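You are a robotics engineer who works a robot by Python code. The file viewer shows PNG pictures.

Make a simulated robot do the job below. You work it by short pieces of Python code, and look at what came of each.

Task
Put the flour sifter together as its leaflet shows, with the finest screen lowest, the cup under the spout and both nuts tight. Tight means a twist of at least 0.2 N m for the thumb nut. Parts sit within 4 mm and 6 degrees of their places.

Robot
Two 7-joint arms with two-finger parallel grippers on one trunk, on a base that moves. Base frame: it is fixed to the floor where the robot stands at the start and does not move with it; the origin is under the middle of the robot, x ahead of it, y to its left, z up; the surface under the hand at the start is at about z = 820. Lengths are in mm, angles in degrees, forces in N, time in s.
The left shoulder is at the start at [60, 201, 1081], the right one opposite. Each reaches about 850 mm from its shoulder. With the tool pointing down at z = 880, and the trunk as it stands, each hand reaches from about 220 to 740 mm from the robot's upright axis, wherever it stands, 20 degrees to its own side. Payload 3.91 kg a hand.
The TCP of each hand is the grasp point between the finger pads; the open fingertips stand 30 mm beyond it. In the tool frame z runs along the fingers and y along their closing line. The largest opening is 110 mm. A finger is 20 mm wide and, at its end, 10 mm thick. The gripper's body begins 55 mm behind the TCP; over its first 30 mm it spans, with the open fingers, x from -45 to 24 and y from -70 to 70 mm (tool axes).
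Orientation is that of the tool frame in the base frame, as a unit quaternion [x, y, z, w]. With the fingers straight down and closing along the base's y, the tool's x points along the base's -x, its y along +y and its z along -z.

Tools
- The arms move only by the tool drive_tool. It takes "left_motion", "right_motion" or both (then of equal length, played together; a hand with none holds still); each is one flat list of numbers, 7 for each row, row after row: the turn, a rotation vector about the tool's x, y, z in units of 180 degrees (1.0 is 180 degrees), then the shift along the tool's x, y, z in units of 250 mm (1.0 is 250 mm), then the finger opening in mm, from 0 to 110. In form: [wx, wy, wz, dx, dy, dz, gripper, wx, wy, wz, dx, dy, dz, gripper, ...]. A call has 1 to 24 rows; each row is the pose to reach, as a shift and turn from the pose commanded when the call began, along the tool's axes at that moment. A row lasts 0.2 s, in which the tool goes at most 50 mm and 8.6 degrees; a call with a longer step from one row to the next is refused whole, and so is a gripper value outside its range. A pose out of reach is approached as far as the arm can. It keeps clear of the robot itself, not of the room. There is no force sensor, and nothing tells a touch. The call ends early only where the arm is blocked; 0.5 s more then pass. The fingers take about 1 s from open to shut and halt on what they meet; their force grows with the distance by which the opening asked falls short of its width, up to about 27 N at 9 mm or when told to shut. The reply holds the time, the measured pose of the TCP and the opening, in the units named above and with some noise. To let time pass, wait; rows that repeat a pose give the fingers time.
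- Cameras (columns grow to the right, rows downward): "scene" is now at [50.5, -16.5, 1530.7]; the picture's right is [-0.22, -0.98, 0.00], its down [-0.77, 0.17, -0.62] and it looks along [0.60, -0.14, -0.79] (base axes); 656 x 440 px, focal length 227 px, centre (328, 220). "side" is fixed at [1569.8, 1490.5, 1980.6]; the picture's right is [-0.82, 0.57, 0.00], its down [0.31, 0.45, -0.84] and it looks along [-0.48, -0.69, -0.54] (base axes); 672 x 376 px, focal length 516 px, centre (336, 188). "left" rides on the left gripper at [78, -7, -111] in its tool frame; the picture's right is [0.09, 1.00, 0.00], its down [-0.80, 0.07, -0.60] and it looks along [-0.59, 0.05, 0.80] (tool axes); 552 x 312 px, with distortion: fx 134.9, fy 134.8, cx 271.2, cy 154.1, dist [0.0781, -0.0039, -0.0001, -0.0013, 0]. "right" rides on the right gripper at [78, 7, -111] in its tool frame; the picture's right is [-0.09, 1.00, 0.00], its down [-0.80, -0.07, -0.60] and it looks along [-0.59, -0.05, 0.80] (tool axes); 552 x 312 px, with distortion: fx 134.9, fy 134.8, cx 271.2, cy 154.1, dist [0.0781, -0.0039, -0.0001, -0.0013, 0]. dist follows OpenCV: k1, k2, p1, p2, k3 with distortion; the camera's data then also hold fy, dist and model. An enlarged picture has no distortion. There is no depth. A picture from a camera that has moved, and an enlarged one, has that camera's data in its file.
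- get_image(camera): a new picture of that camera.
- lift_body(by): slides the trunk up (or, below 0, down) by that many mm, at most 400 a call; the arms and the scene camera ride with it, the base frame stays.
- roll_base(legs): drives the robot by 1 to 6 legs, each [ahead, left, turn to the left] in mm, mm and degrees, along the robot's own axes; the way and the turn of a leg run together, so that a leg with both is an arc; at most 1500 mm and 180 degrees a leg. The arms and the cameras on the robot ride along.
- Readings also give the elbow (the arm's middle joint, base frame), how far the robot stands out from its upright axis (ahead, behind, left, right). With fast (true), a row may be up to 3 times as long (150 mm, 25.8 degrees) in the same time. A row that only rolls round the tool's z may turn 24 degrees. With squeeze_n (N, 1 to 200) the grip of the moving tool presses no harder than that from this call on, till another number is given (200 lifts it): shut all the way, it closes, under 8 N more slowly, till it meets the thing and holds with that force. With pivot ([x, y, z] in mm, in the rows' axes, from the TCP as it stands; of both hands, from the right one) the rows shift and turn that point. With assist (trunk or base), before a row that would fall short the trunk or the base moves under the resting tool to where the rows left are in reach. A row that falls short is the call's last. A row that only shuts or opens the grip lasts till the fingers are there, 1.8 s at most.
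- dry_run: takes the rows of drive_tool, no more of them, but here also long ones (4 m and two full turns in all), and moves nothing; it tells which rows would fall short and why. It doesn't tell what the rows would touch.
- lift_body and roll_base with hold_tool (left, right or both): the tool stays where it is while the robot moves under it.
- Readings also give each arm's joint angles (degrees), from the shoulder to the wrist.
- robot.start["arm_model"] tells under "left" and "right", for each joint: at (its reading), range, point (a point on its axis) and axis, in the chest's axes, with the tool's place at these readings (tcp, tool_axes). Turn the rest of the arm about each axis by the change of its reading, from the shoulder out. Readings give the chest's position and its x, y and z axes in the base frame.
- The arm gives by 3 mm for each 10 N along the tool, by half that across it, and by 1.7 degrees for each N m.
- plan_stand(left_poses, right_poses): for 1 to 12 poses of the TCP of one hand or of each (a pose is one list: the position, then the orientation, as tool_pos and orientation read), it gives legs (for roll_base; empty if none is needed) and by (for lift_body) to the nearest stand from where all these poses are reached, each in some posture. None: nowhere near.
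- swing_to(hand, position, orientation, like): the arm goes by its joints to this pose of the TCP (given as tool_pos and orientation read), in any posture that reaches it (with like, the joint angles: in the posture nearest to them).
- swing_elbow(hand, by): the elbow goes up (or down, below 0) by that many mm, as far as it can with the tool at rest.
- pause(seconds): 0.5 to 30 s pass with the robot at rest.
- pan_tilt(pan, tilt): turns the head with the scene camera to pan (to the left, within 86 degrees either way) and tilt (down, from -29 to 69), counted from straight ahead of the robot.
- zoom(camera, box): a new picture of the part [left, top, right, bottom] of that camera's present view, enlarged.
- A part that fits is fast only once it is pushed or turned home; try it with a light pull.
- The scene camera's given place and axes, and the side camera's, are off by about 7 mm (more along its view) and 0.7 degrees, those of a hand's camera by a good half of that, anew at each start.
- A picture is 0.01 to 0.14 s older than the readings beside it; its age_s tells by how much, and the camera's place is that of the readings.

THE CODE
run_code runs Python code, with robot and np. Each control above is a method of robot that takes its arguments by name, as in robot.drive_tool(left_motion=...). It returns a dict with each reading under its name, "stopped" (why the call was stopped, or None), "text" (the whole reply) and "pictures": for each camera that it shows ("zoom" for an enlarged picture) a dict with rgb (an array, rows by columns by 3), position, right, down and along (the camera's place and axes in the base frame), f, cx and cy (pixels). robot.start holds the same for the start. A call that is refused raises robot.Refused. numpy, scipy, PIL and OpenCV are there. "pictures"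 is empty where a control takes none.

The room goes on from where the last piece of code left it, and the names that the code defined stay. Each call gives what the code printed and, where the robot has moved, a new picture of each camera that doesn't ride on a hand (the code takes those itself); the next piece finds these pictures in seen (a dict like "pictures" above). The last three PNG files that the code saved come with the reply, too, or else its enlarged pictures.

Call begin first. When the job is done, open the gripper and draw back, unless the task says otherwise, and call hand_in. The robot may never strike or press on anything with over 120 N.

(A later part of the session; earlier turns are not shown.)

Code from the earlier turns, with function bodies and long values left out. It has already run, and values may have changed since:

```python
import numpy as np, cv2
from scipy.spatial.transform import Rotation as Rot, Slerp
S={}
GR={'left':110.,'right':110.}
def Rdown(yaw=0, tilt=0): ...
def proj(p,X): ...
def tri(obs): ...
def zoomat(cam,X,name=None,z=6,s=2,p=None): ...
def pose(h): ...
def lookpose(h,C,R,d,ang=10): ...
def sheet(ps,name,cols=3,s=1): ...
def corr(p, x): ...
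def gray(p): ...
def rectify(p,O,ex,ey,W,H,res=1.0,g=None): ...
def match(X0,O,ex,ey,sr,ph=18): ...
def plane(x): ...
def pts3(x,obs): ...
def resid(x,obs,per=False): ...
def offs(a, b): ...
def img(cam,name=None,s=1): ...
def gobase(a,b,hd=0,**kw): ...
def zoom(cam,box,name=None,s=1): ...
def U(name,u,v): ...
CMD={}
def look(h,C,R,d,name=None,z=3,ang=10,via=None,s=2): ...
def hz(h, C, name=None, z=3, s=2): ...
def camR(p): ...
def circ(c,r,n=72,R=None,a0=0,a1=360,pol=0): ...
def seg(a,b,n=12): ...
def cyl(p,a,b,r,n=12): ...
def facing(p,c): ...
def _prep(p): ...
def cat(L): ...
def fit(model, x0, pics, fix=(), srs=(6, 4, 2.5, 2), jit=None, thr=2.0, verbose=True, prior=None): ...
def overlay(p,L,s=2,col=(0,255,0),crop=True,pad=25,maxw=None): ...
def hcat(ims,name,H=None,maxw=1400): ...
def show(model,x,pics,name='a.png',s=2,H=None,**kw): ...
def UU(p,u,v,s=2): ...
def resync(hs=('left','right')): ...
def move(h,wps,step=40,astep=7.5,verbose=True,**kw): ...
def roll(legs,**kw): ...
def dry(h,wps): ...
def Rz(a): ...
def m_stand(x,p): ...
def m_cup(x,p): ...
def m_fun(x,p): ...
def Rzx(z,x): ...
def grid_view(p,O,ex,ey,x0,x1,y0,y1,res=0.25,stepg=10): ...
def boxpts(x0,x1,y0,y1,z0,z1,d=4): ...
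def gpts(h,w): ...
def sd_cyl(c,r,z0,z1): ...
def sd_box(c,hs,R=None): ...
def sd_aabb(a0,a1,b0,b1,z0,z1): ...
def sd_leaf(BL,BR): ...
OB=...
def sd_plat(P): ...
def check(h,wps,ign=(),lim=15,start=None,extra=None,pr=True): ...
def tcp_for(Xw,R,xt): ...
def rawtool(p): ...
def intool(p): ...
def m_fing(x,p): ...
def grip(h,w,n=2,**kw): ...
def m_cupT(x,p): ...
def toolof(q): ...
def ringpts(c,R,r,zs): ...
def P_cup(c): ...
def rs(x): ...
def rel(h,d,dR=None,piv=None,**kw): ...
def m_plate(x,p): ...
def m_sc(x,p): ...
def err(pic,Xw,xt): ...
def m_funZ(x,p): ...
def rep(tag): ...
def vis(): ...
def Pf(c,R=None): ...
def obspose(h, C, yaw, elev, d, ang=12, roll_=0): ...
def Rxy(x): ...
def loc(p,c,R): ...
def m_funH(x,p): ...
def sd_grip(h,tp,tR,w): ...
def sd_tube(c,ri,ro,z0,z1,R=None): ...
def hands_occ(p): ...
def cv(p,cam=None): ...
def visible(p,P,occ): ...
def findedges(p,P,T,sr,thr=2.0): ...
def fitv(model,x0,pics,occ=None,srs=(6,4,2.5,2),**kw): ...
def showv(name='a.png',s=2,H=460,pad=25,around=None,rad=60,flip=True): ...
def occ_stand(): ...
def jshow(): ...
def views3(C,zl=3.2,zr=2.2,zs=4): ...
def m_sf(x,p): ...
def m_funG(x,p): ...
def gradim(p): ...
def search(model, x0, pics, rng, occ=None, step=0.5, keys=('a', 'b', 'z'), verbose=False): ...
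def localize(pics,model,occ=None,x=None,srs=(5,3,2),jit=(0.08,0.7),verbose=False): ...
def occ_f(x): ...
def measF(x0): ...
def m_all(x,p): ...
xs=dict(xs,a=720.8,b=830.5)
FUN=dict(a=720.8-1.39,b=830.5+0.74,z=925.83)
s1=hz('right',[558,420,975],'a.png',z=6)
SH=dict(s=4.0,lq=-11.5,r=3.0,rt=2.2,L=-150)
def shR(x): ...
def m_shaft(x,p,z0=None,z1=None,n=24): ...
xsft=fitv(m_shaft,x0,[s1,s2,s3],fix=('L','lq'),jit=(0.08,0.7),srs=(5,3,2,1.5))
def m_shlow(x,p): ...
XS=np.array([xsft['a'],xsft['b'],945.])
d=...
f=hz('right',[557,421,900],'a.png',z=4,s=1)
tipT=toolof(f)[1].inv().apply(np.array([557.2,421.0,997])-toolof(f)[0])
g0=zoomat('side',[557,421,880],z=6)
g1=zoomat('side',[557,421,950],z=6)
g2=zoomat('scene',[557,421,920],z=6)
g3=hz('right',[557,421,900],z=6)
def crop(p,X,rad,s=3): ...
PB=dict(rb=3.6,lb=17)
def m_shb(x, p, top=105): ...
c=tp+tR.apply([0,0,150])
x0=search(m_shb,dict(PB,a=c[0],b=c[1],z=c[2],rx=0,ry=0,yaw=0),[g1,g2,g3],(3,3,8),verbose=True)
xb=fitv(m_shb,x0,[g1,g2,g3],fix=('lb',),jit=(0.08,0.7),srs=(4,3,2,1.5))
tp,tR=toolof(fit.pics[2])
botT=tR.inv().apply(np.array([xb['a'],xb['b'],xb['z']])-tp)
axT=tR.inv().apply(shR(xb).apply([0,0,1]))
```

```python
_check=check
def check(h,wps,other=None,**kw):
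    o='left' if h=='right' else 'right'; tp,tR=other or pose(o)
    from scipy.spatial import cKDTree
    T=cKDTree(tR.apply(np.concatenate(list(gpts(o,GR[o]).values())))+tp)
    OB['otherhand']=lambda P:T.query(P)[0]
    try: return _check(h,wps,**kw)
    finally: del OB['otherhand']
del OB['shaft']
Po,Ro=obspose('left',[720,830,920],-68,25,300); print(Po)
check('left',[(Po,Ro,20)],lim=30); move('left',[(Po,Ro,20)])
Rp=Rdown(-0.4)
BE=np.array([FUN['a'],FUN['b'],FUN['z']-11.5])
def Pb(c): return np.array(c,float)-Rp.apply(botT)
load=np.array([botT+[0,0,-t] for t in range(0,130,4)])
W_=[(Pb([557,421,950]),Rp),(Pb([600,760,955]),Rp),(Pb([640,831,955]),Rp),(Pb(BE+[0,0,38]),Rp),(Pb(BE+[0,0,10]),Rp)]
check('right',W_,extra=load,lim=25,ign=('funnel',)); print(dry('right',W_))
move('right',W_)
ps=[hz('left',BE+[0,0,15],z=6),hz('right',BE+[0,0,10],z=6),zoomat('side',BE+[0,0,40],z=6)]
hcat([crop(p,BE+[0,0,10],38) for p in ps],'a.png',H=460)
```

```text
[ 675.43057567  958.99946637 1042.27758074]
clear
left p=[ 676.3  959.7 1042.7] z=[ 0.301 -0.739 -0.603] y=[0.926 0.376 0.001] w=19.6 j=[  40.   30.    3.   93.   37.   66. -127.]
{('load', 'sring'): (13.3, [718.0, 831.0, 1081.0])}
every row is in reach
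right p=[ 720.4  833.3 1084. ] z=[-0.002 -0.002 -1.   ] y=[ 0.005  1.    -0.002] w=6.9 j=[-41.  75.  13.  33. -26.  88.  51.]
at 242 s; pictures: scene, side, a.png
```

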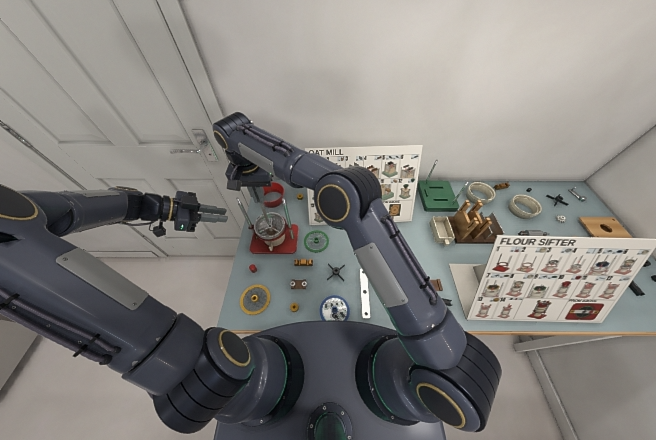

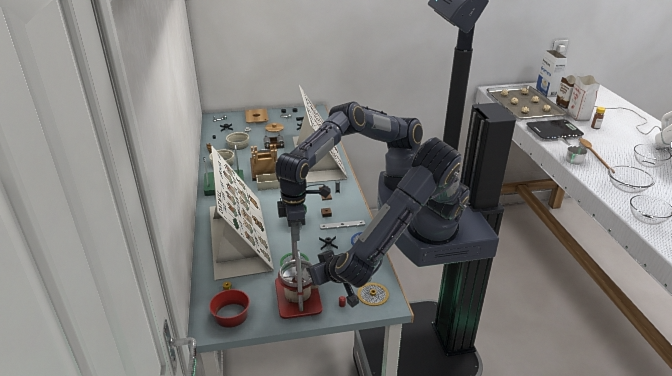

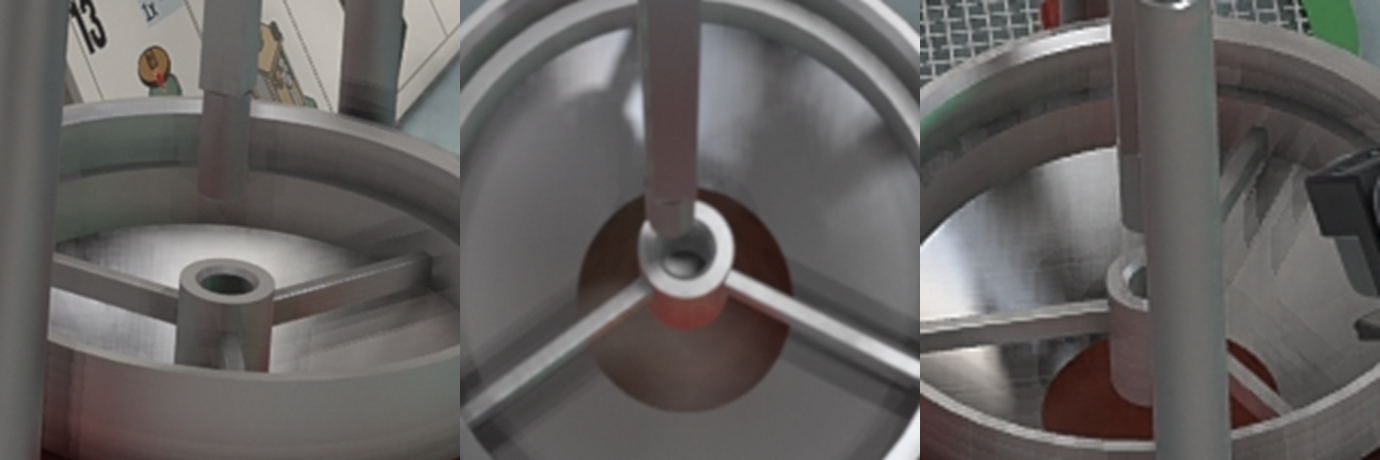

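```python
def m_bear(x,p):
    c=np.array([FUN['a'],FUN['b'],FUN['z']-11.5]); f=facing(p,c)
    L=[circ(c,8.17,32)]+cyl(p,c-[0,0,1.5],c-[0,0,6],8.17,6)
    return L+[circ(c+[0,0,11.5],53.07,40),circ(c+[0,0,11.5],50.8,24,a0=f-70,a1=f+70)]
def occ_b(x): return occ_stand()+[sd_tube([FUN['a'],FUN['b'],FUN['z']],49,53,-16,0),sd_tube([x['a'],x['b'],x['z']],0,4,0,120)]
def m_sb(x,p): return m_bear(x,p)+m_shb(x,p,top=60)
def measB(rng=(2,2,2)):
    ps=[hz('left',BE+[0,0,15],z=6),hz('right',BE+[0,0,10],z=6)]
    tp,tR=toolof(ps[1]); c=tp+tR.apply(botT); x0=dict(a=c[0],b=c[1],z=c[2],yaw=0)
    pl=localize(ps,m_bear,occ_b,x0,srs=(7,4,2))
    tp,tR=toolof(pl[1]); c=tp+tR.apply(botT); x0=dict(a=c[0],b=c[1],z=c[2],yaw=0)
    x1=search(lambda x,p:m_shb(x,p,top=60),x0,pl,rng,occ_b,step=0.25)
    x=fitv(m_sb,x1,pl,occ_b,fix=('yaw',),jit=(0.05,0.4),srs=(2,1.5),thr=0.8,verbose=False)
    e=np.array([x['a'],x['b'],x['z']])-BE; print('pin - bearing',np.round(e,2),'kin',np.round(c-BE,2)); return e
e=measB(); showv('b.png',s=3,H=380,around=BE+[0,0,10],rad=25)
for i in range(8):
    if np.abs(e[:2]).max()<0.4 and e[2]<5.5: break
    rel('right',[-e[0]*.9,-e[1]*.9,4-e[2]],verbose=False); e=measB()
showv('a.png',s=3,H=380,around=BE+[0,0,10],rad=25)
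```

```text
pin - bearing [ 1.35  2.41 14.36] kin [ 1.8   2.43 13.19]
pin - bearing [-0.33 -0.24  3.52] kin [ 0.05 -0.2   2.23]
at 242 s; pictures: scene, side, b.png, a.png
```

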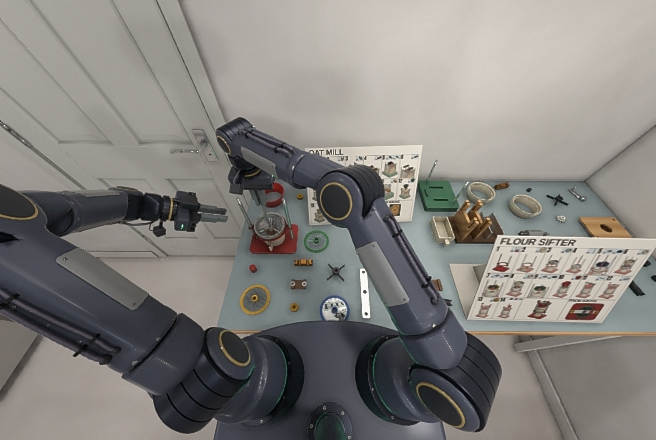

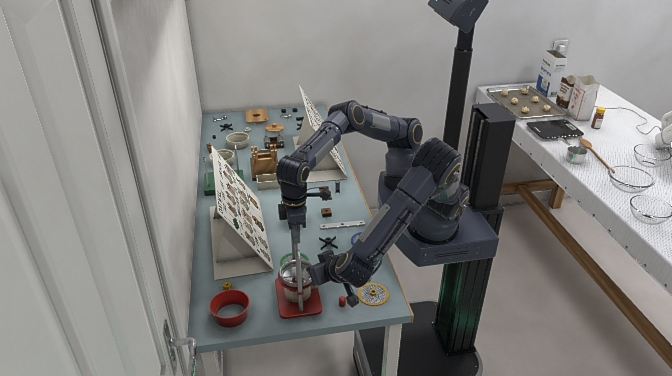

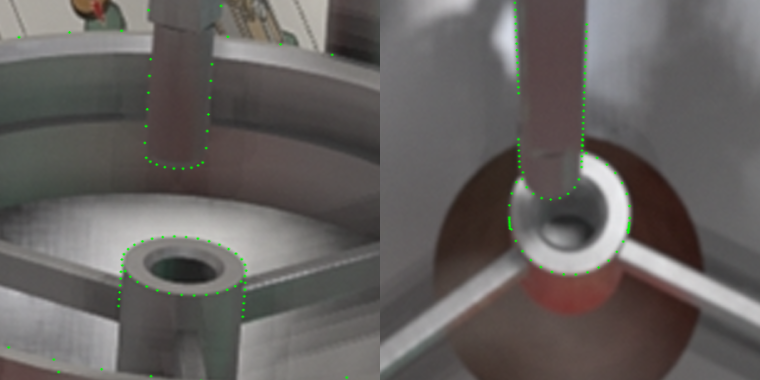

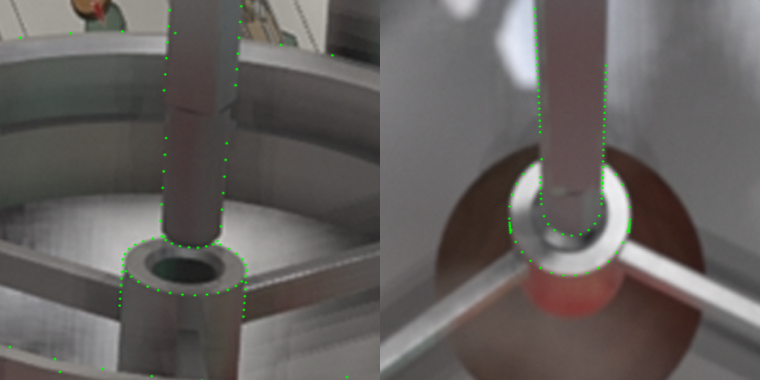

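```python
ims=[]
for dz,dxy in((-9,[0.25,0.2]),(-6,[0,0]),(-4,[0,0])):
    rel('right',[*dxy,dz],verbose=False)
    p=hz('left',BE+[0,0,15],z=6); ims.append(crop(p,BE+[0,0,8],22)); q=hz('right',BE,z=6)
    print('dev',np.round(pose('right')[0]-CMD['right'][0],1),np.round(toolof(q)[0]-CMD['right'][0],1),'bottom z',round((toolof(q)[0]+toolof(q)[1].apply(botT))[2]-BE[2],1))
hcat(ims,'a.png',H=330)
```

```text
dev [0.6 1.4 1.9] [0.7 1.7 2.2] bottom z -7.2
dev [0.7 2.1 1.6] [0.6 1.1 2.5] bottom z -12.9
dev [1.6 1.6 0.8] [1.4 1.8 0.9] bottom z -18.5
at 244 s; pictures: scene, side, a.png
```

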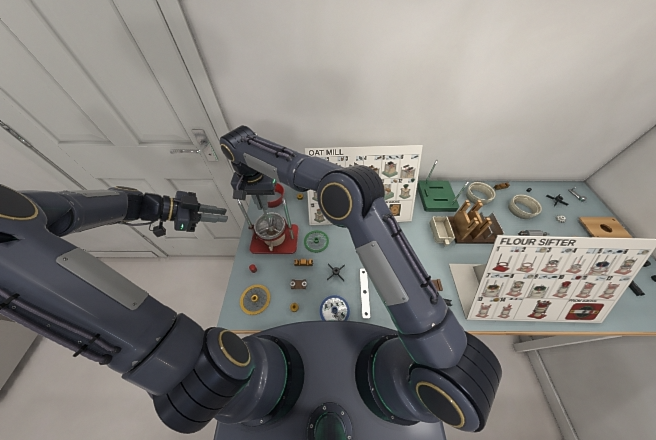

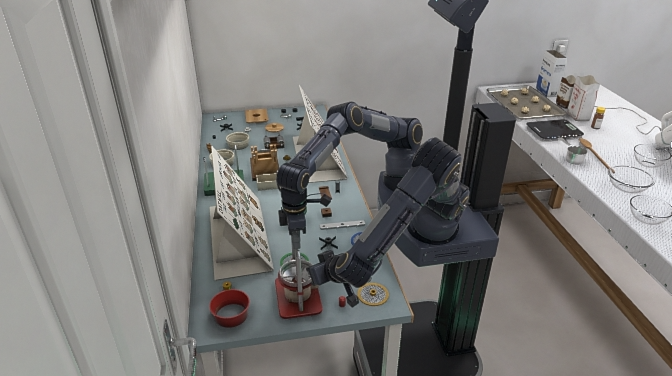

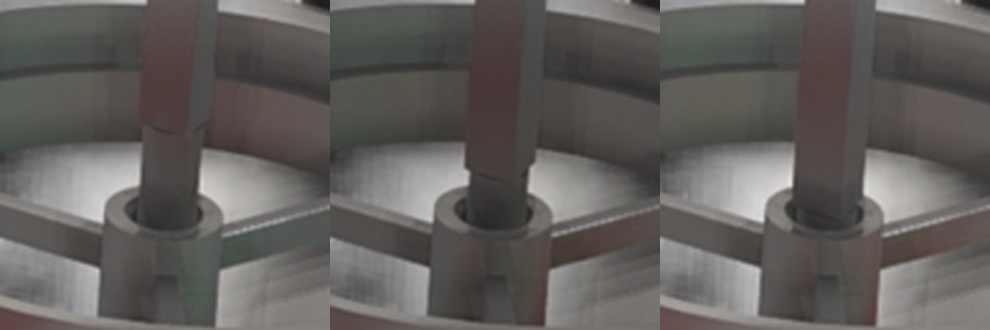

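```python
rel('right',[0,0,-2.5],verbose=False)
p=hz('left',BE+[0,0,15],z=6); ims=[crop(p,BE+[0,0,8],22)]; q=hz('right',BE,z=6)
print('dev',np.round(pose('right')[0]-CMD['right'][0],1),np.round(toolof(q)[0]-CMD['right'][0],1),'bottom z',round((toolof(q)[0]+toolof(q)[1].apply(botT))[2]-BE[2],1))
grip('right',14,2); grip('right',44,3)
p=hz('left',BE+[0,0,15],z=6); ims.append(crop(p,BE+[0,0,8],22))
q=hz('right',BE+[0,0,100],z=3); ims.append(crop(q,BE+[0,0,110],40))
p=hz('left',BE+[0,0,100],z=2.5); ims.append(crop(p,BE+[0,0,90],90))
hcat(ims,'a.png',H=350)
```

```text
dev [1.2 1.9 2.8] [1.5 2.1 2.5] bottom z -19.4
right width 13.9 dev [1.8 1.8 0.9]
right width 44.1 dev [2.2 2.  1.1]
at 247 s; pictures: scene, side, a.png
```

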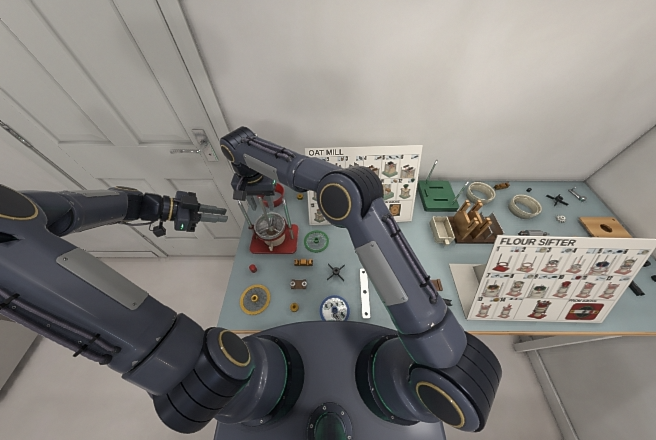

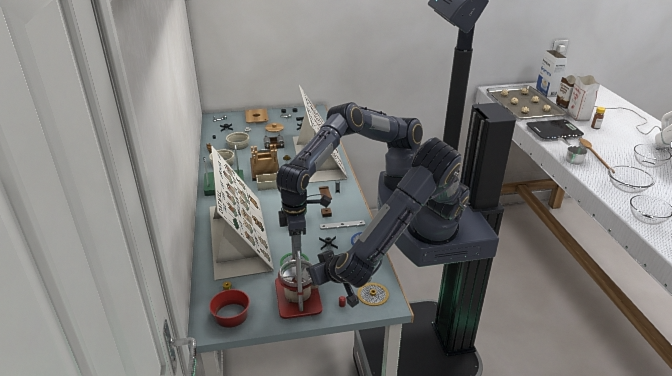

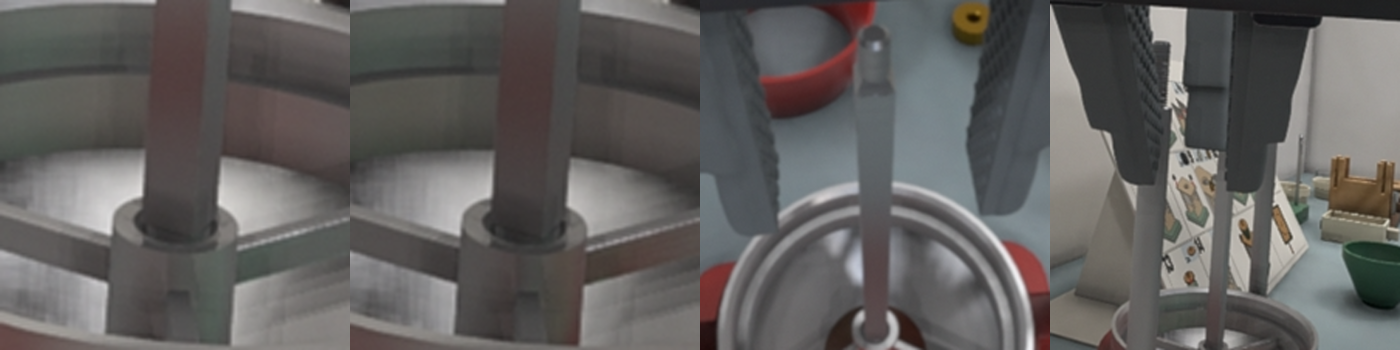

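```python
p,R=CMD['right']
move('right',[(p+[0,0,70],R),(p+[-60,-40,80],R),([560,560,1150],R)],step=30)
def m_shaftS(x,p): return m_shaft(x,p,z0=x.get('zlo',-140))
def m_top(x,p):
    c=np.array([xs['a'],xs['b'],0]); R=Rz(xs['yaw']); L=[]; W=lambda a,b,z:c+R.apply([a,b,z]); x=xs
    for sg in(1,-1):
        L+=cyl(p,W(0,sg*x['d'],930),W(0,sg*x['d'],x['zs']-5),x['rp'],14)
        L+=cyl(p,W(0,sg*x['d'],x['zs']+6),W(0,sg*x['d'],x['zt']-4),x['rt'],6)
        f,el=loc(p,W(0,sg*x['d'],x['zt']),Rot.identity())
        L+=[circ(W(0,sg*x['d'],x['zt']),x['rt2'],12) if el>15 else circ(W(0,sg*x['d'],x['zt']),x['rt2'],6,a0=f-60,a1=f+60)]
    return L
grip('left',110,1)
ps=[zoomat('scene',[720,830,1000],z=6),zoomat('side',[720,830,1000],z=5),hz('left',[720,830,990],z=2.8)]
pl=localize(ps,lambda x,p:m_stand(xs,p),lambda x:occ_f(FUN))
x0=dict(a=BE[0],b=BE[1],z=1072,rx=0,ry=0,yaw=0)
x1=search(m_shaftS,x0,pl,(4,4,4),lambda x:occ_stand(),verbose=True)
xsh=fitv(m_shaftS,x1,pl,lambda x:occ_stand(),srs=(4,3,2),thr=1); showv(s=3,H=500,pad=50)
```

```text
right p=[ 560.7  560.5 1151.3] z=[-0.004 -0.001 -1.   ] y=[ 0.007  1.    -0.001] w=44.1 j=[-24.  16.  14. 108. -21.  71.  48.]
left width 110.3 dev [1.3 2.1 0.2]
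search [-0.5 -0.5 -0.5]
{'a': 718.71, 'b': 830.86, 'z': 1071.99, 'rx': -0.06, 'ry': -0.03, 'yaw': 0.44} | inl ['64/70', '52/70', '52/64'] med [0.24 0.26 0.14]
at 252 s; pictures: scene, side, a.png
```

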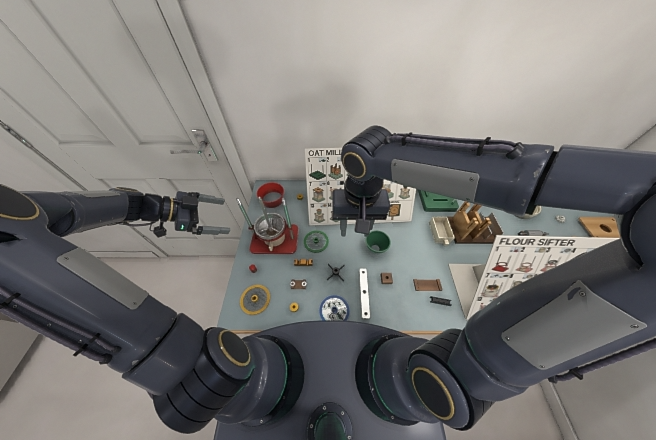

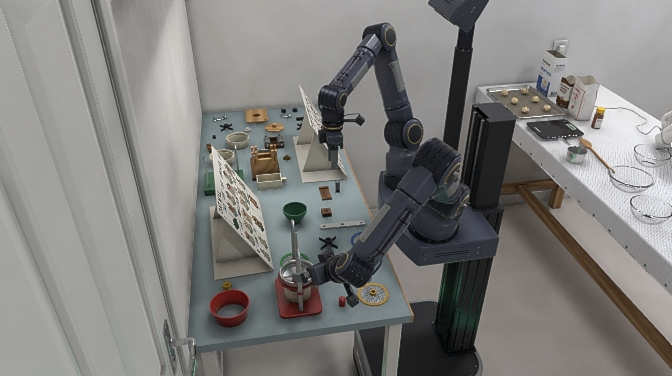

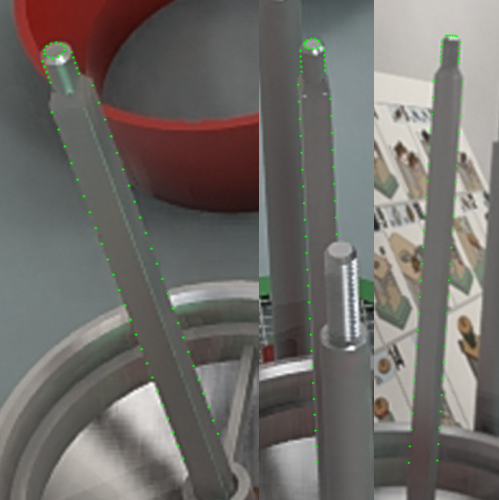

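```python
OB['shaft']=sd_cyl((718.7,830.9),5.2,900,1072)
gobase(140,620)
BL_=np.array([454.7,602.8,828]); RO_=np.array([583.8,595.2,833])
Ra=Rdown(90,40)
Pa=tcp_for(BL_+[0,-25,70],Ra,[10,0,30])
W_=[([480,520,1100],Rdown(60,10),40),(Pa,Ra,40)]
check('right',W_,lim=25); print(dry('right',W_))
move('right',W_)
b1=hz('right',BL_,'a.png',z=3.5); r1=hz('right',RO_,'b.png',z=4.5,s=1.5)
b2=zoomat('scene',(BL_+RO_)/2,z=6); b3=zoomat('side',(BL_+RO_)/2,z=6)
hcat([b2['rgb'],b3['rgb']],'c.png')
```

```text
base [1.383e+02 6.209e+02 1.000e-01] None [533.0, 287.0, 551.0, 349.0]
clear
every row is in reach
right p=[459.7 567.3 925.5] z=[ 0.005  0.646 -0.764] y=[-1.     0.005 -0.003] w=39.8 j=[ 29.  48.  31. 132. -18.   8. -78.]
at 257 s; pictures: scene, side, a.png, b.png, c.png
```

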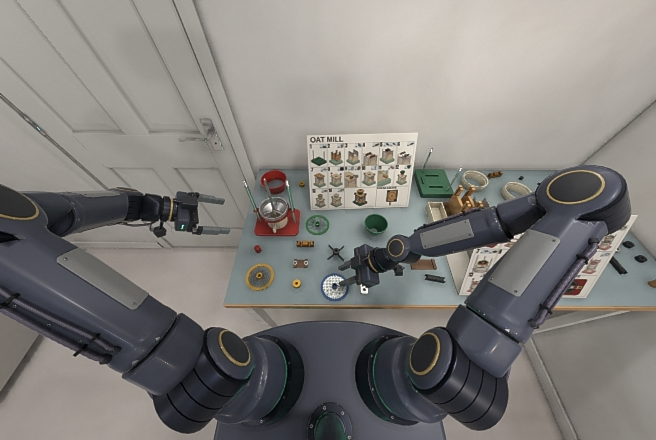

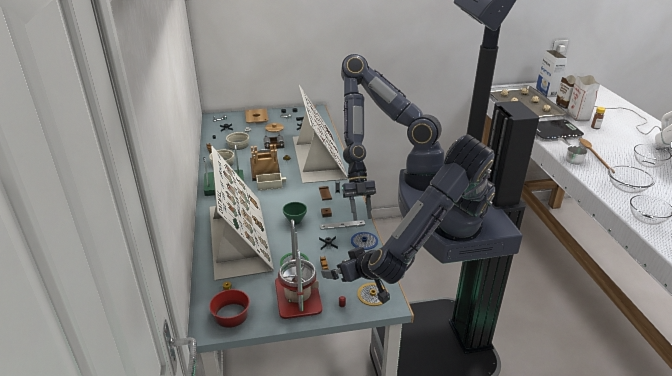

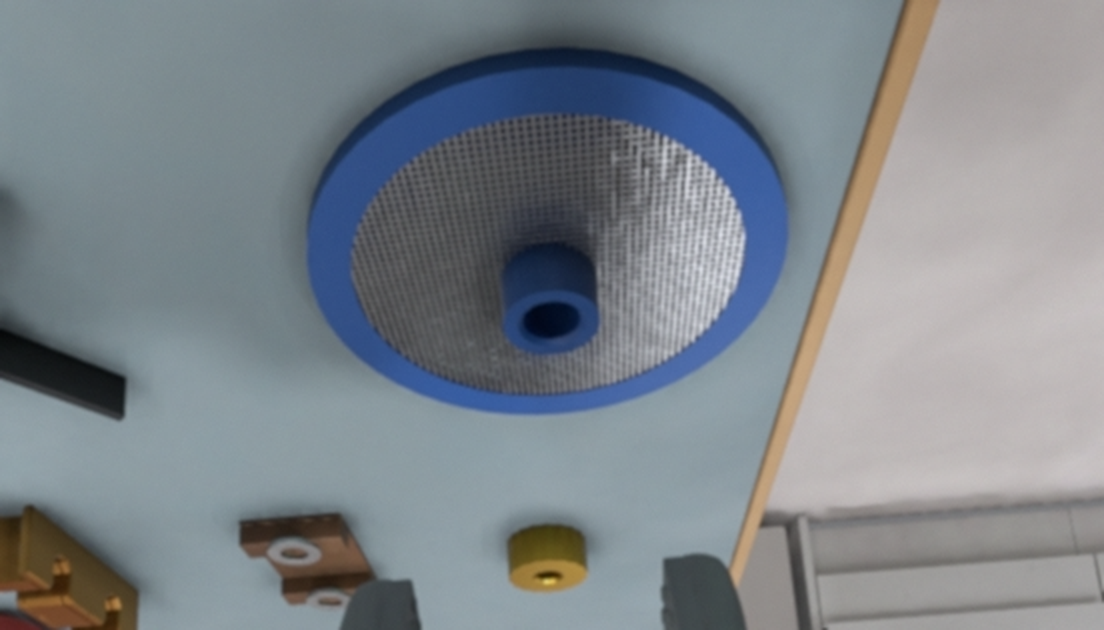

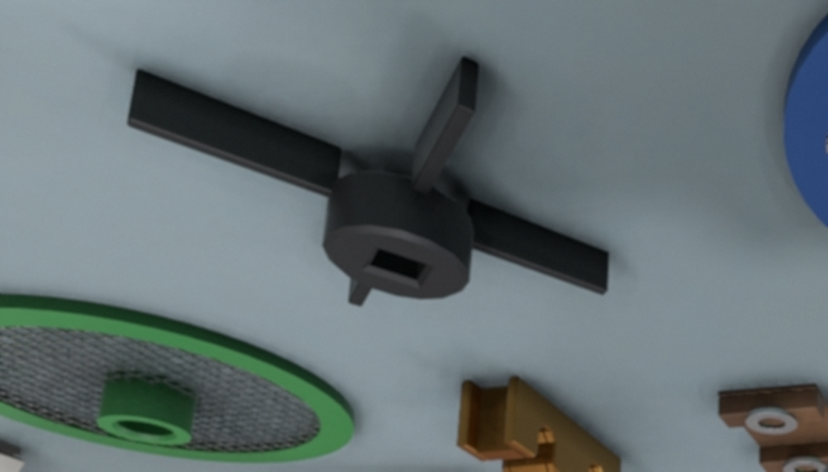

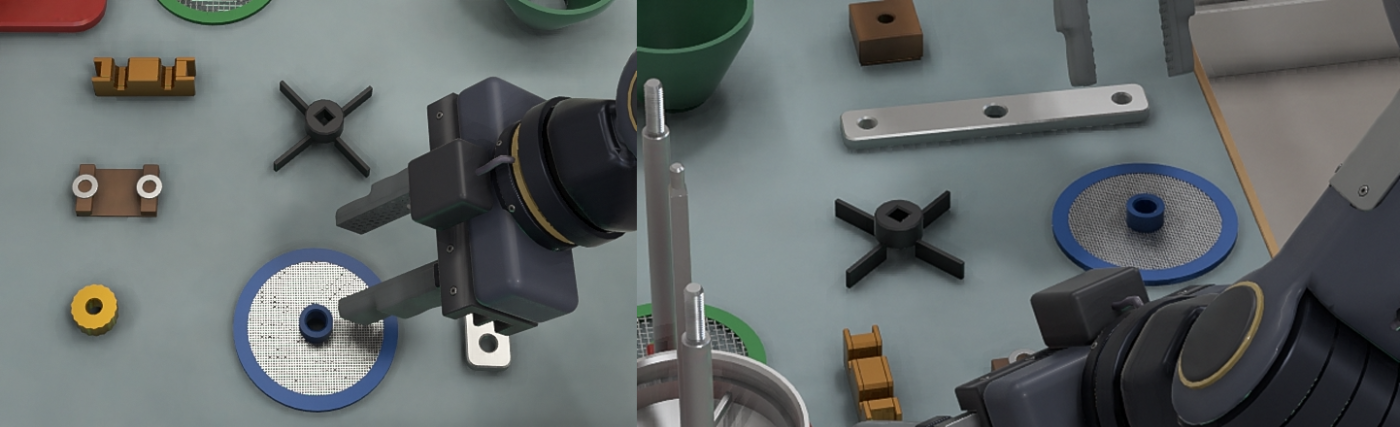

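```python
SG=dict(ro=47,ri=38.5,zr=-10.5,th=3,rh=9,rb=6)
def m_scr(x,p):
    # x: centre of the hub's top face
    g=dict(SG); g.update(x); R=Rxy(x); c=np.array([x['a'],x['b'],x['z']]); D=lambda z:c+R.apply([0,0,z]); f,el=loc(p,D(g['zr']),R); L=[]
    if el>3:
        L+=[circ(D(g['zr']),g['ro'],64,R),circ(D(g['zr']-g['th']),g['ro'],24,R,a0=f-70,a1=f+70)]
        if el>12: L+=[circ(D(g['zr']),g['ri'],40,R)]
    else: L+=[circ(D(g['zr']),g['ro'],24,R,a0=f-80,a1=f+80),circ(D(g['zr']-g['th']),g['ro'],48,R)]
    L+=cyl(p,D(-1),D(g['zr']+2),g['rh'],5)
    L+=[circ(c,g['rh'],20,R),circ(c,g['rb'],14,R)] if el>12 else [circ(c,g['rh'],8,R,a0=f-60,a1=f+60)]
    return L
def occ_s(x):
    c=[x['a'],x['b'],x['z']];R=Rxy(x); return [sd_tube(c,6,SG['rh'],-11,0,R),sd_tube(c,0,SG['ro'],SG['zr']-SG['th'],SG['zr'],R)]
X,e=tri([UU(b1,551,321),(b2,316*656/637,320*656/637)]); print(X,e)
x0=search(m_scr,dict(SG,a=X[0],b=X[1],z=X[2]),[b1,b2,b3],(2,2,2),occ_s)
xq=fitv(m_scr,x0,[b1,b2,b3],occ_s,jit=(0.08,0.7),srs=(4,3,2,1.5)); jshow(); showv('a.png',s=3,H=330)
pl=fit.pics
RG=dict(rh=12,hh=10,L=44,t=1.5,zt=-8,zb=-19,sq=5)
def m_rot(x,p):
    g=dict(RG); g.update(x); R=shR(x); c=np.array([x['a'],x['b'],x['z']]); W=lambda a,b,z:c+R.apply([a,b,z]); f,el=loc(p,c,R)
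    L=[circ(c,g['rh'],24,R,a0=f+90,a1=f+270) if el>0 else circ(c,g['rh'],12,R,a0=f-80,a1=f+80)]+cyl(p,W(0,0,-1),W(0,0,-g['hh']+2.5),g['rh'],5)
    if el>15: L+=[circ(c,g['rh'],12,R,a0=f-75,a1=f+75)]
    cam=R.inv().apply(p['position']-c)
    for k in range(4):
        Q=Rz(90*k); q=Q.inv().apply(cam); s=np.sign(q[1]) or 1; V=lambda a,b,z:W(*Q.apply([a,b,z]))
        up=1 if q[2]>g['zt'] else -1; lo=1 if q[2]>g['zb'] else -1
        L+=[seg(V(17,-s*up*g['t'],g['zt']),V(g['L']-2,-s*up*g['t'],g['zt']),8),seg(V(17,s*lo*g['t'],g['zb']),V(g['L']-2,s*lo*g['t'],g['zb']),8)]
        e=-s if q[0]>g['L'] else s
        L+=[seg(V(g['L'],e*g['t'],g['zt']-1.5),V(g['L'],e*g['t'],g['zb']+1.5),4)]
    return L
def occ_r(x):
    g=dict(RG); g.update(x); c=np.array([x['a'],x['b'],x['z']]);R=shR(x)
    return [sd_tube(c,0,g['rh'],-g['hh'],0,R)]+[sd_box(c+(R*Rz(90*k)).apply([(g['L']+10)/2,0,(g['zt']+g['zb'])/2]),[(g['L']-10)/2,g['t'],(g['zt']-g['zb'])/2],R*Rz(90*k)) for k in range(4)]
r1c=corr(r1,fit.J[0])
X,e=tri([UU(r1c,398,263,1.5),(pl[1],324*656/637,116*656/637)]); print(X,e)
T1=tri([UU(r1c,128,122,1.5),(pl[1],372*656/637,87*656/637)]); print(T1)
```

```text
[454.19175058 603.5043595  832.72108552] [0.34, 0.34]
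{'ro': 48.41, 'ri': 39.91, 'zr': -10.12, 'th': 3.64, 'rh': 9.92, 'rb': 6.58, 'a': 454.0, 'b': 603.8, 'z': 832.95} | inl ['152/172', '156/172', '148/172'] med [0.15 0.2  0.12]
[[0.06, 0.02, 0.02, 0.38, 0.05, -0.33], [0.01, -0.01, 0.0, -0.07, -0.07, 0.11], [0.04, 0.01, -0.06, -0.21, 0.65, -1.45]]
[583.09499875 596.35781882 839.79398333] [0.2, 0.2]
(array([609.37593188, 564.14322156, 830.43534766]), [0.03, 0.03])
at 257 s; pictures: a.png
```

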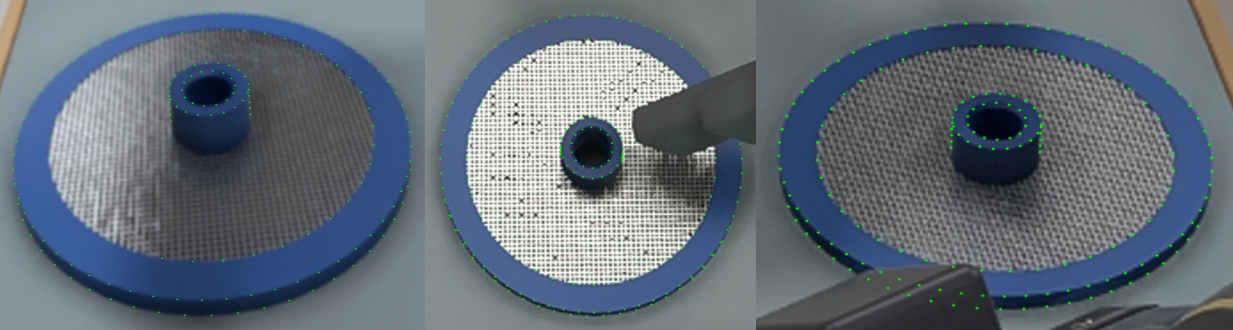

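```python
SG={k:xq[k] for k in SG}
yaw0=np.degrees(np.arctan2(T1[0][1]-X[1],T1[0][0]-X[0])); print(yaw0)
x0=dict(RG,a=X[0],b=X[1],z=X[2],yaw=yaw0,L=41.5,zt=-9,zb=-19.5)
xr=fitv(m_rot,x0,[r1c,pl[1],pl[2]],occ_r,jit=(0.05,0.4),srs=(5,3,2,1.5),fix=('hh',)); showv('a.png',s=3,H=330)
RG={k:xr[k] for k in RG}
del OB['blue']
XG=np.array([xq['a'],xq['b'],xq['z']-8.3])   # where the lowest finger corner goes
d=err(pl[0],XG+[0,0,14],[9.5,0,29.5]); print(d)
p,R=CMD['right']; check('right',[(p+d,R,40),(p+d-[0,0,14],R,40)],lim=25)
rel('right',d,step=30)
f=hz('right',BL_,z=2.6)
xq1=fitv(m_scr,search(m_scr,dict(a=xq['a'],b=xq['b'],z=xq['z']),[f],(2,2,0),occ_s),[f],occ_s,srs=(3,2,1.5)); showv('b.png',s=2,H=330)
print(err(f,[xq1['a'],xq1['b'],xq1['z']-8.3],[9.5,0,29.5]))
```

```text
-50.79215172627578
{'rh': 12.53, 'hh': 10, 'L': 41.53, 't': 1.38, 'zt': -10.28, 'zb': -20.43, 'sq': 49338514.8, 'a': 582.55, 'b': 595.9, 'z': 840.24, 'yaw': -49.07} | inl ['89/126', '107/126', '109/126'] med [0.16 0.09 0.07]
[ -5.28463734  24.89428497 -59.50771756]
{('finger', 'table'): (4.5, [449.0, 591.0, 854.0])}
right p=[451.  594.5 867.2] z=[-0.     0.644 -0.765] y=[-1.     0.001  0.001] w=39.8 j=[ 21.  60.  21. 129. -21.  -4. -79.]
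{'a': 454.16, 'b': 605.24, 'z': 832.78} | inl ['146/172'] med [0.19]
[  1.98477639  -1.26389837 -13.79606606]
at 258 s; pictures: scene, side, a.png, b.png
```

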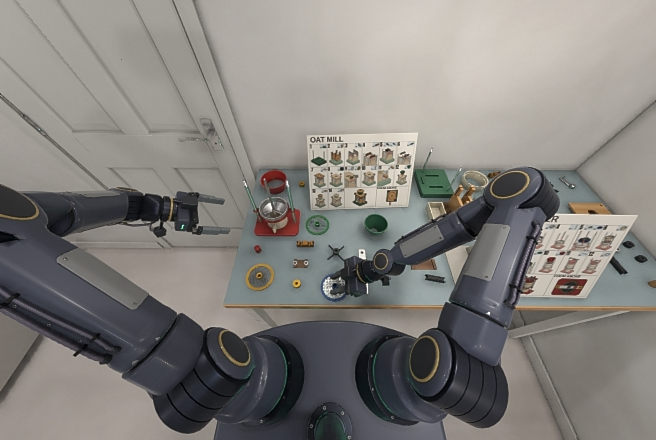

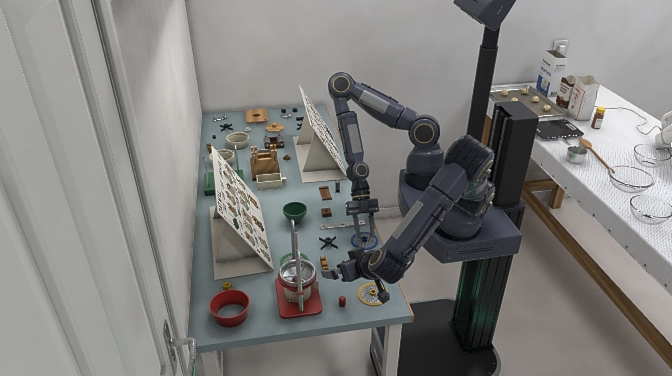

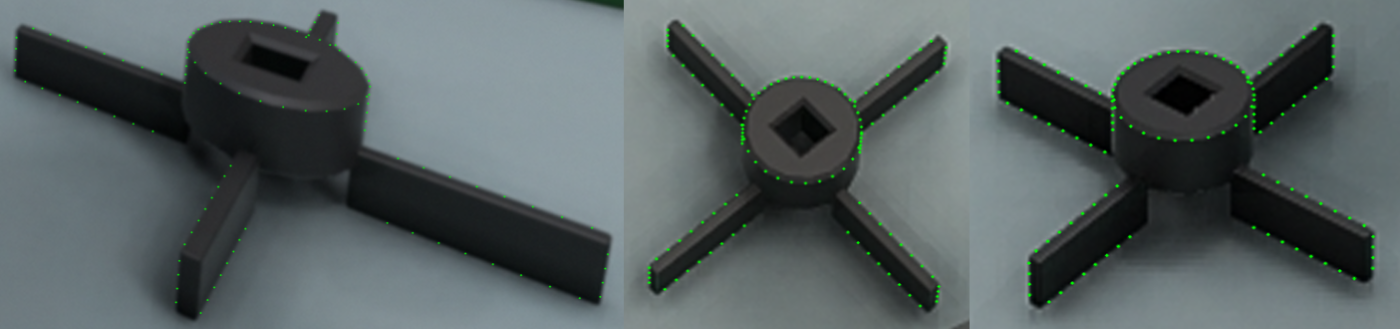

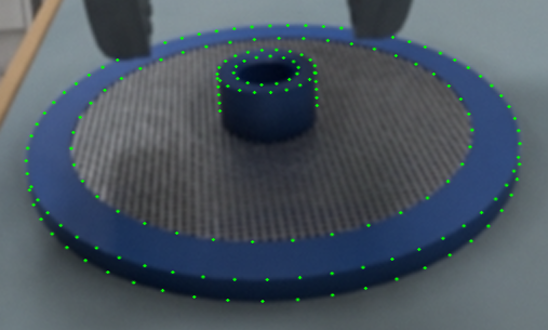

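```python
RG['sq']=5
def servo_grasp(h,model,occ,x,tgt,xt,stages=(6,0),z=2.6,tol=(0.9,0.9,0.7),fix=(),maxit=6,rng=(2,2,0),thr=2.0,prior=None):
    for stg in stages:
        for i in range(maxit):
            c=np.array([x['a'],x['b'],x['z']]); f=hz(h,c,z=z)
            x=fitv(model,search(model,x,[f],rng,occ),[f],occ,srs=(3,2,1.5),verbose=False,fix=fix,thr=thr,prior=prior)
            d=err(f,np.array([x['a'],x['b'],x['z']])+tgt+[0,0,stg],xt); print(stg,np.round(d,2),{k:round(v,1) for k,v in x.items()})
            if (np.abs(d)<np.array(tol)*(1 if stg==stages[-1] else 1.6)).all(): break
            rel(h,d*[0.85,0.85,1],verbose=False)
            if stg!=stages[-1]: break
    return x,f
xq1,f=servo_grasp('right',m_scr,occ_s,xq1,np.array([0,0,-8.3]),[9.5,0,29.5])
grip('right',0,3)
rel('right',[0,0,25])
def inhand(h,model,occ,x,z=2.6,extra=(),rng=(2,2,2),fix=(),thr=2.0):
    c=np.array([x['a'],x['b'],x['z']]); ps=[hz(h,c,z=z)]+list(extra)
    x=fitv(model,search(model,x,ps,rng,occ),ps,occ,srs=(4,3,2,1.5),jit=(0.08,0.7) if extra else None,fix=fix,thr=thr)
    tp,tR=toolof(fit.pics[0]); return x,tR.inv().apply(np.array([x['a'],x['b'],x['z']])-tp),tR.inv()*shR(x)
xq2,scT,scR=inhand('right',m_scr,occ_s,dict(xq1,z=xq1['z']+25,rx=0,ry=0),extra=[zoomat('side',BL_+[0,0,25],z=6),zoomat('scene',BL_+[0,0,25],z=6)])
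print(scT); showv('a.png',s=2,H=330)
```

```text
6 [ 1.97 -1.23 -7.83] {'a': 454.1, 'b': 605.3, 'z': 832.7}
0 [ 0.36  1.4  -6.59] {'a': 454.4, 'b': 605.9, 'z': 832.8}
0 [-0.18  0.54 -0.72] {'a': 455.0, 'b': 604.9, 'z': 832.7}
0 [-0.18  0.55 -0.63] {'a': 455.0, 'b': 605.1, 'z': 832.7}
right width 18.9 dev [ 2.4  0.2 -0.3]
right p=[453.8 593.2 877.2] z=[-0.001  0.643 -0.766] y=[-1.     0.001  0.002] w=18.9 j=[ 21.  58.  22. 130. -21.  -3. -78.]
{'a': 452.49, 'b': 605.6, 'z': 855.23, 'rx': 0.09, 'ry': 0.06} | inl ['95/172', '133/172', '99/172'] med [0.33 0.13 0.14]
[ 4.01668046  0.17612646 24.24581587]
at 262 s; pictures: scene, side, a.png
```

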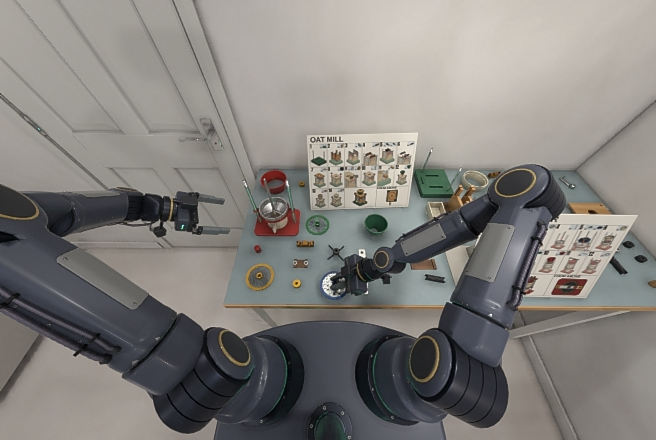

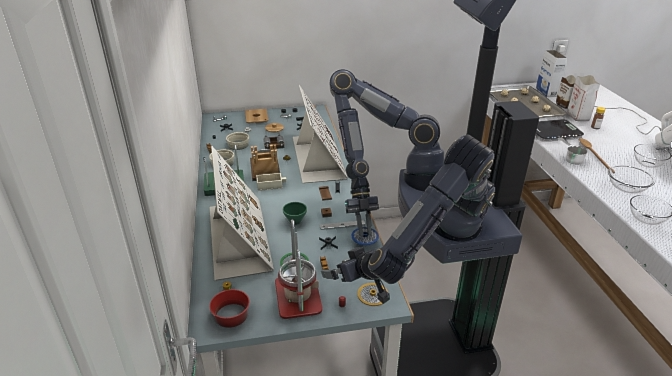

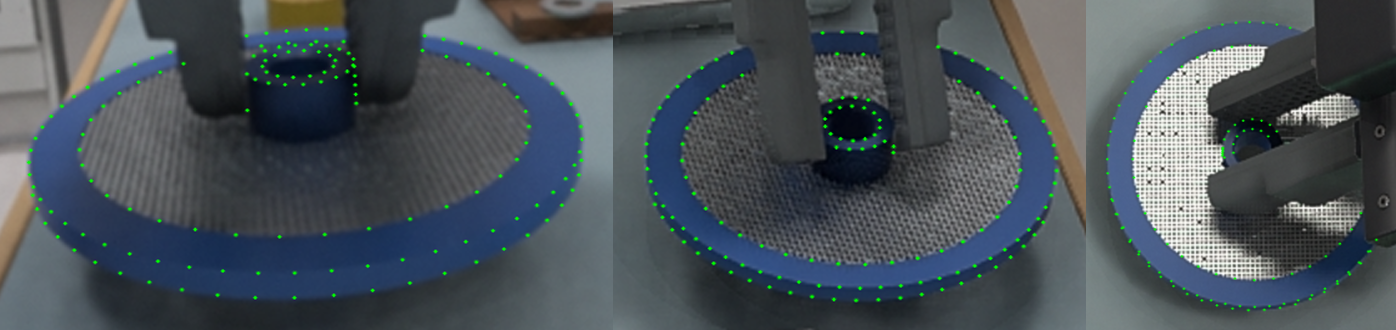

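```python
TIP=np.array([718.7,830.9,1072.])
def Rplace(yaw,oR,tilt):
    # tool orientation at this heading that makes the held thing level
    R=Rdown(yaw,tilt); n=(R*oR).apply([0,0,1]); v=np.cross(n,[0,0,1]); return Rot.from_rotvec(v)*R
Rp=Rplace(5,scR,40)
def Ps(c,T=None,R=None): return np.array(c,float)-(R or Rp).apply(scT if T is None else T)
load=np.concatenate([ringpts(scT,scR,48.4,[-10,-13.7])])
Po,Ro=obspose('left',[720,830,1075],-65,-3,270,ang=5); print(Po)
WL=[(Po+[-40,60,0],Ro,0),(Po,Ro,0)]
check('left',WL,lim=30); print(dry('left',WL)); move('left',WL)
W_=[(CMD['right'][0]+[0,0,120],CMD['right'][1]),(Ps([580,760,1110]),Rp),(Ps(TIP+[0,0,38]),Rp),(Ps(TIP+[0,0,22]),Rp)]
check('right',W_+[(Ps([719,831,928.5]),Rp)],extra=load,lim=20); print(dry('right',W_+[(Ps([719,831,928.5]),Rp)]))
```

```text
[ 660.42608863  974.3200763  1134.94793219]
clear
every row is in reach
left p=[ 658.5  973.5 1133.6] z=[ 0.419 -0.907 -0.031] y=[0.908 0.419 0.001] w=0.1 j=[  48.   40.   13.   79.   60.   87. -128.]
{('finger', 'shaft'): (-5.1, [706.0, 830.0, 1009.0]), ('load', 'postL'): (14.9, [707.0, 830.0, 950.0]), ('load', 'postR'): (16.5, [706.0, 830.0, 1092.0]), ('body', 'shaft'): (10.3, [707.0, 830.0, 950.0]), ('finger', 'funnel'): (-5.8, [707.0, 830.0, 950.0]), ('load', 'funnel'): (-5.6, [707.0, 830.0, 950.0]), ('load', 'sring'): (3.8, [707.0, 830.0, 950.0]), ('finger', 'sring'): (9.2, [707.0, 830.0, 950.0])}
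every row is in reach
at 263 s; pictures: scene, side
```

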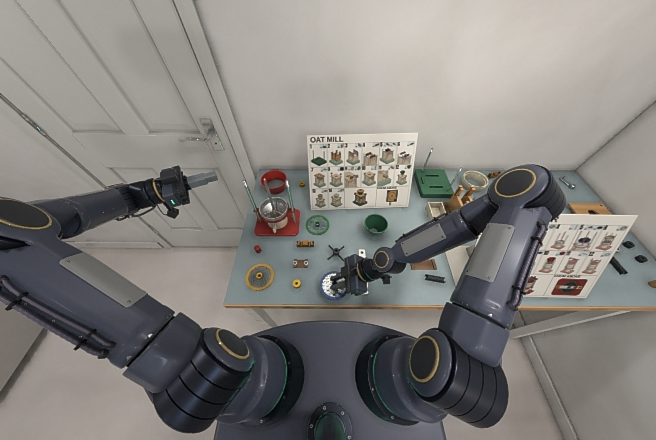

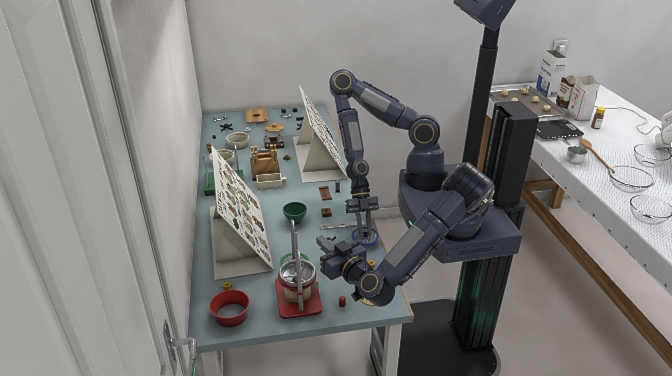

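```python
_gpts=gpts
def gpts(h,w): return _gpts(h,max(w,S[h+'_width']) if w==GR[h] else w)
move('right',W_)
ps=[hz('left',TIP,z=3.3),hz('right',TIP+[0,0,0],z=1.9),zoomat('side',TIP,z=5)]
hcat([crop(p,TIP,85,2) for p in ps],'a.png',H=460)
```

```text
right p=[ 707.5  828.  1116.2] z=[ 0.643  0.055 -0.764] y=[-0.085  0.996  0.001] w=18.9 j=[-66.  68. -39.  61.  -6.  42.  46.]
at 269 s; pictures: scene, side, a.png
```

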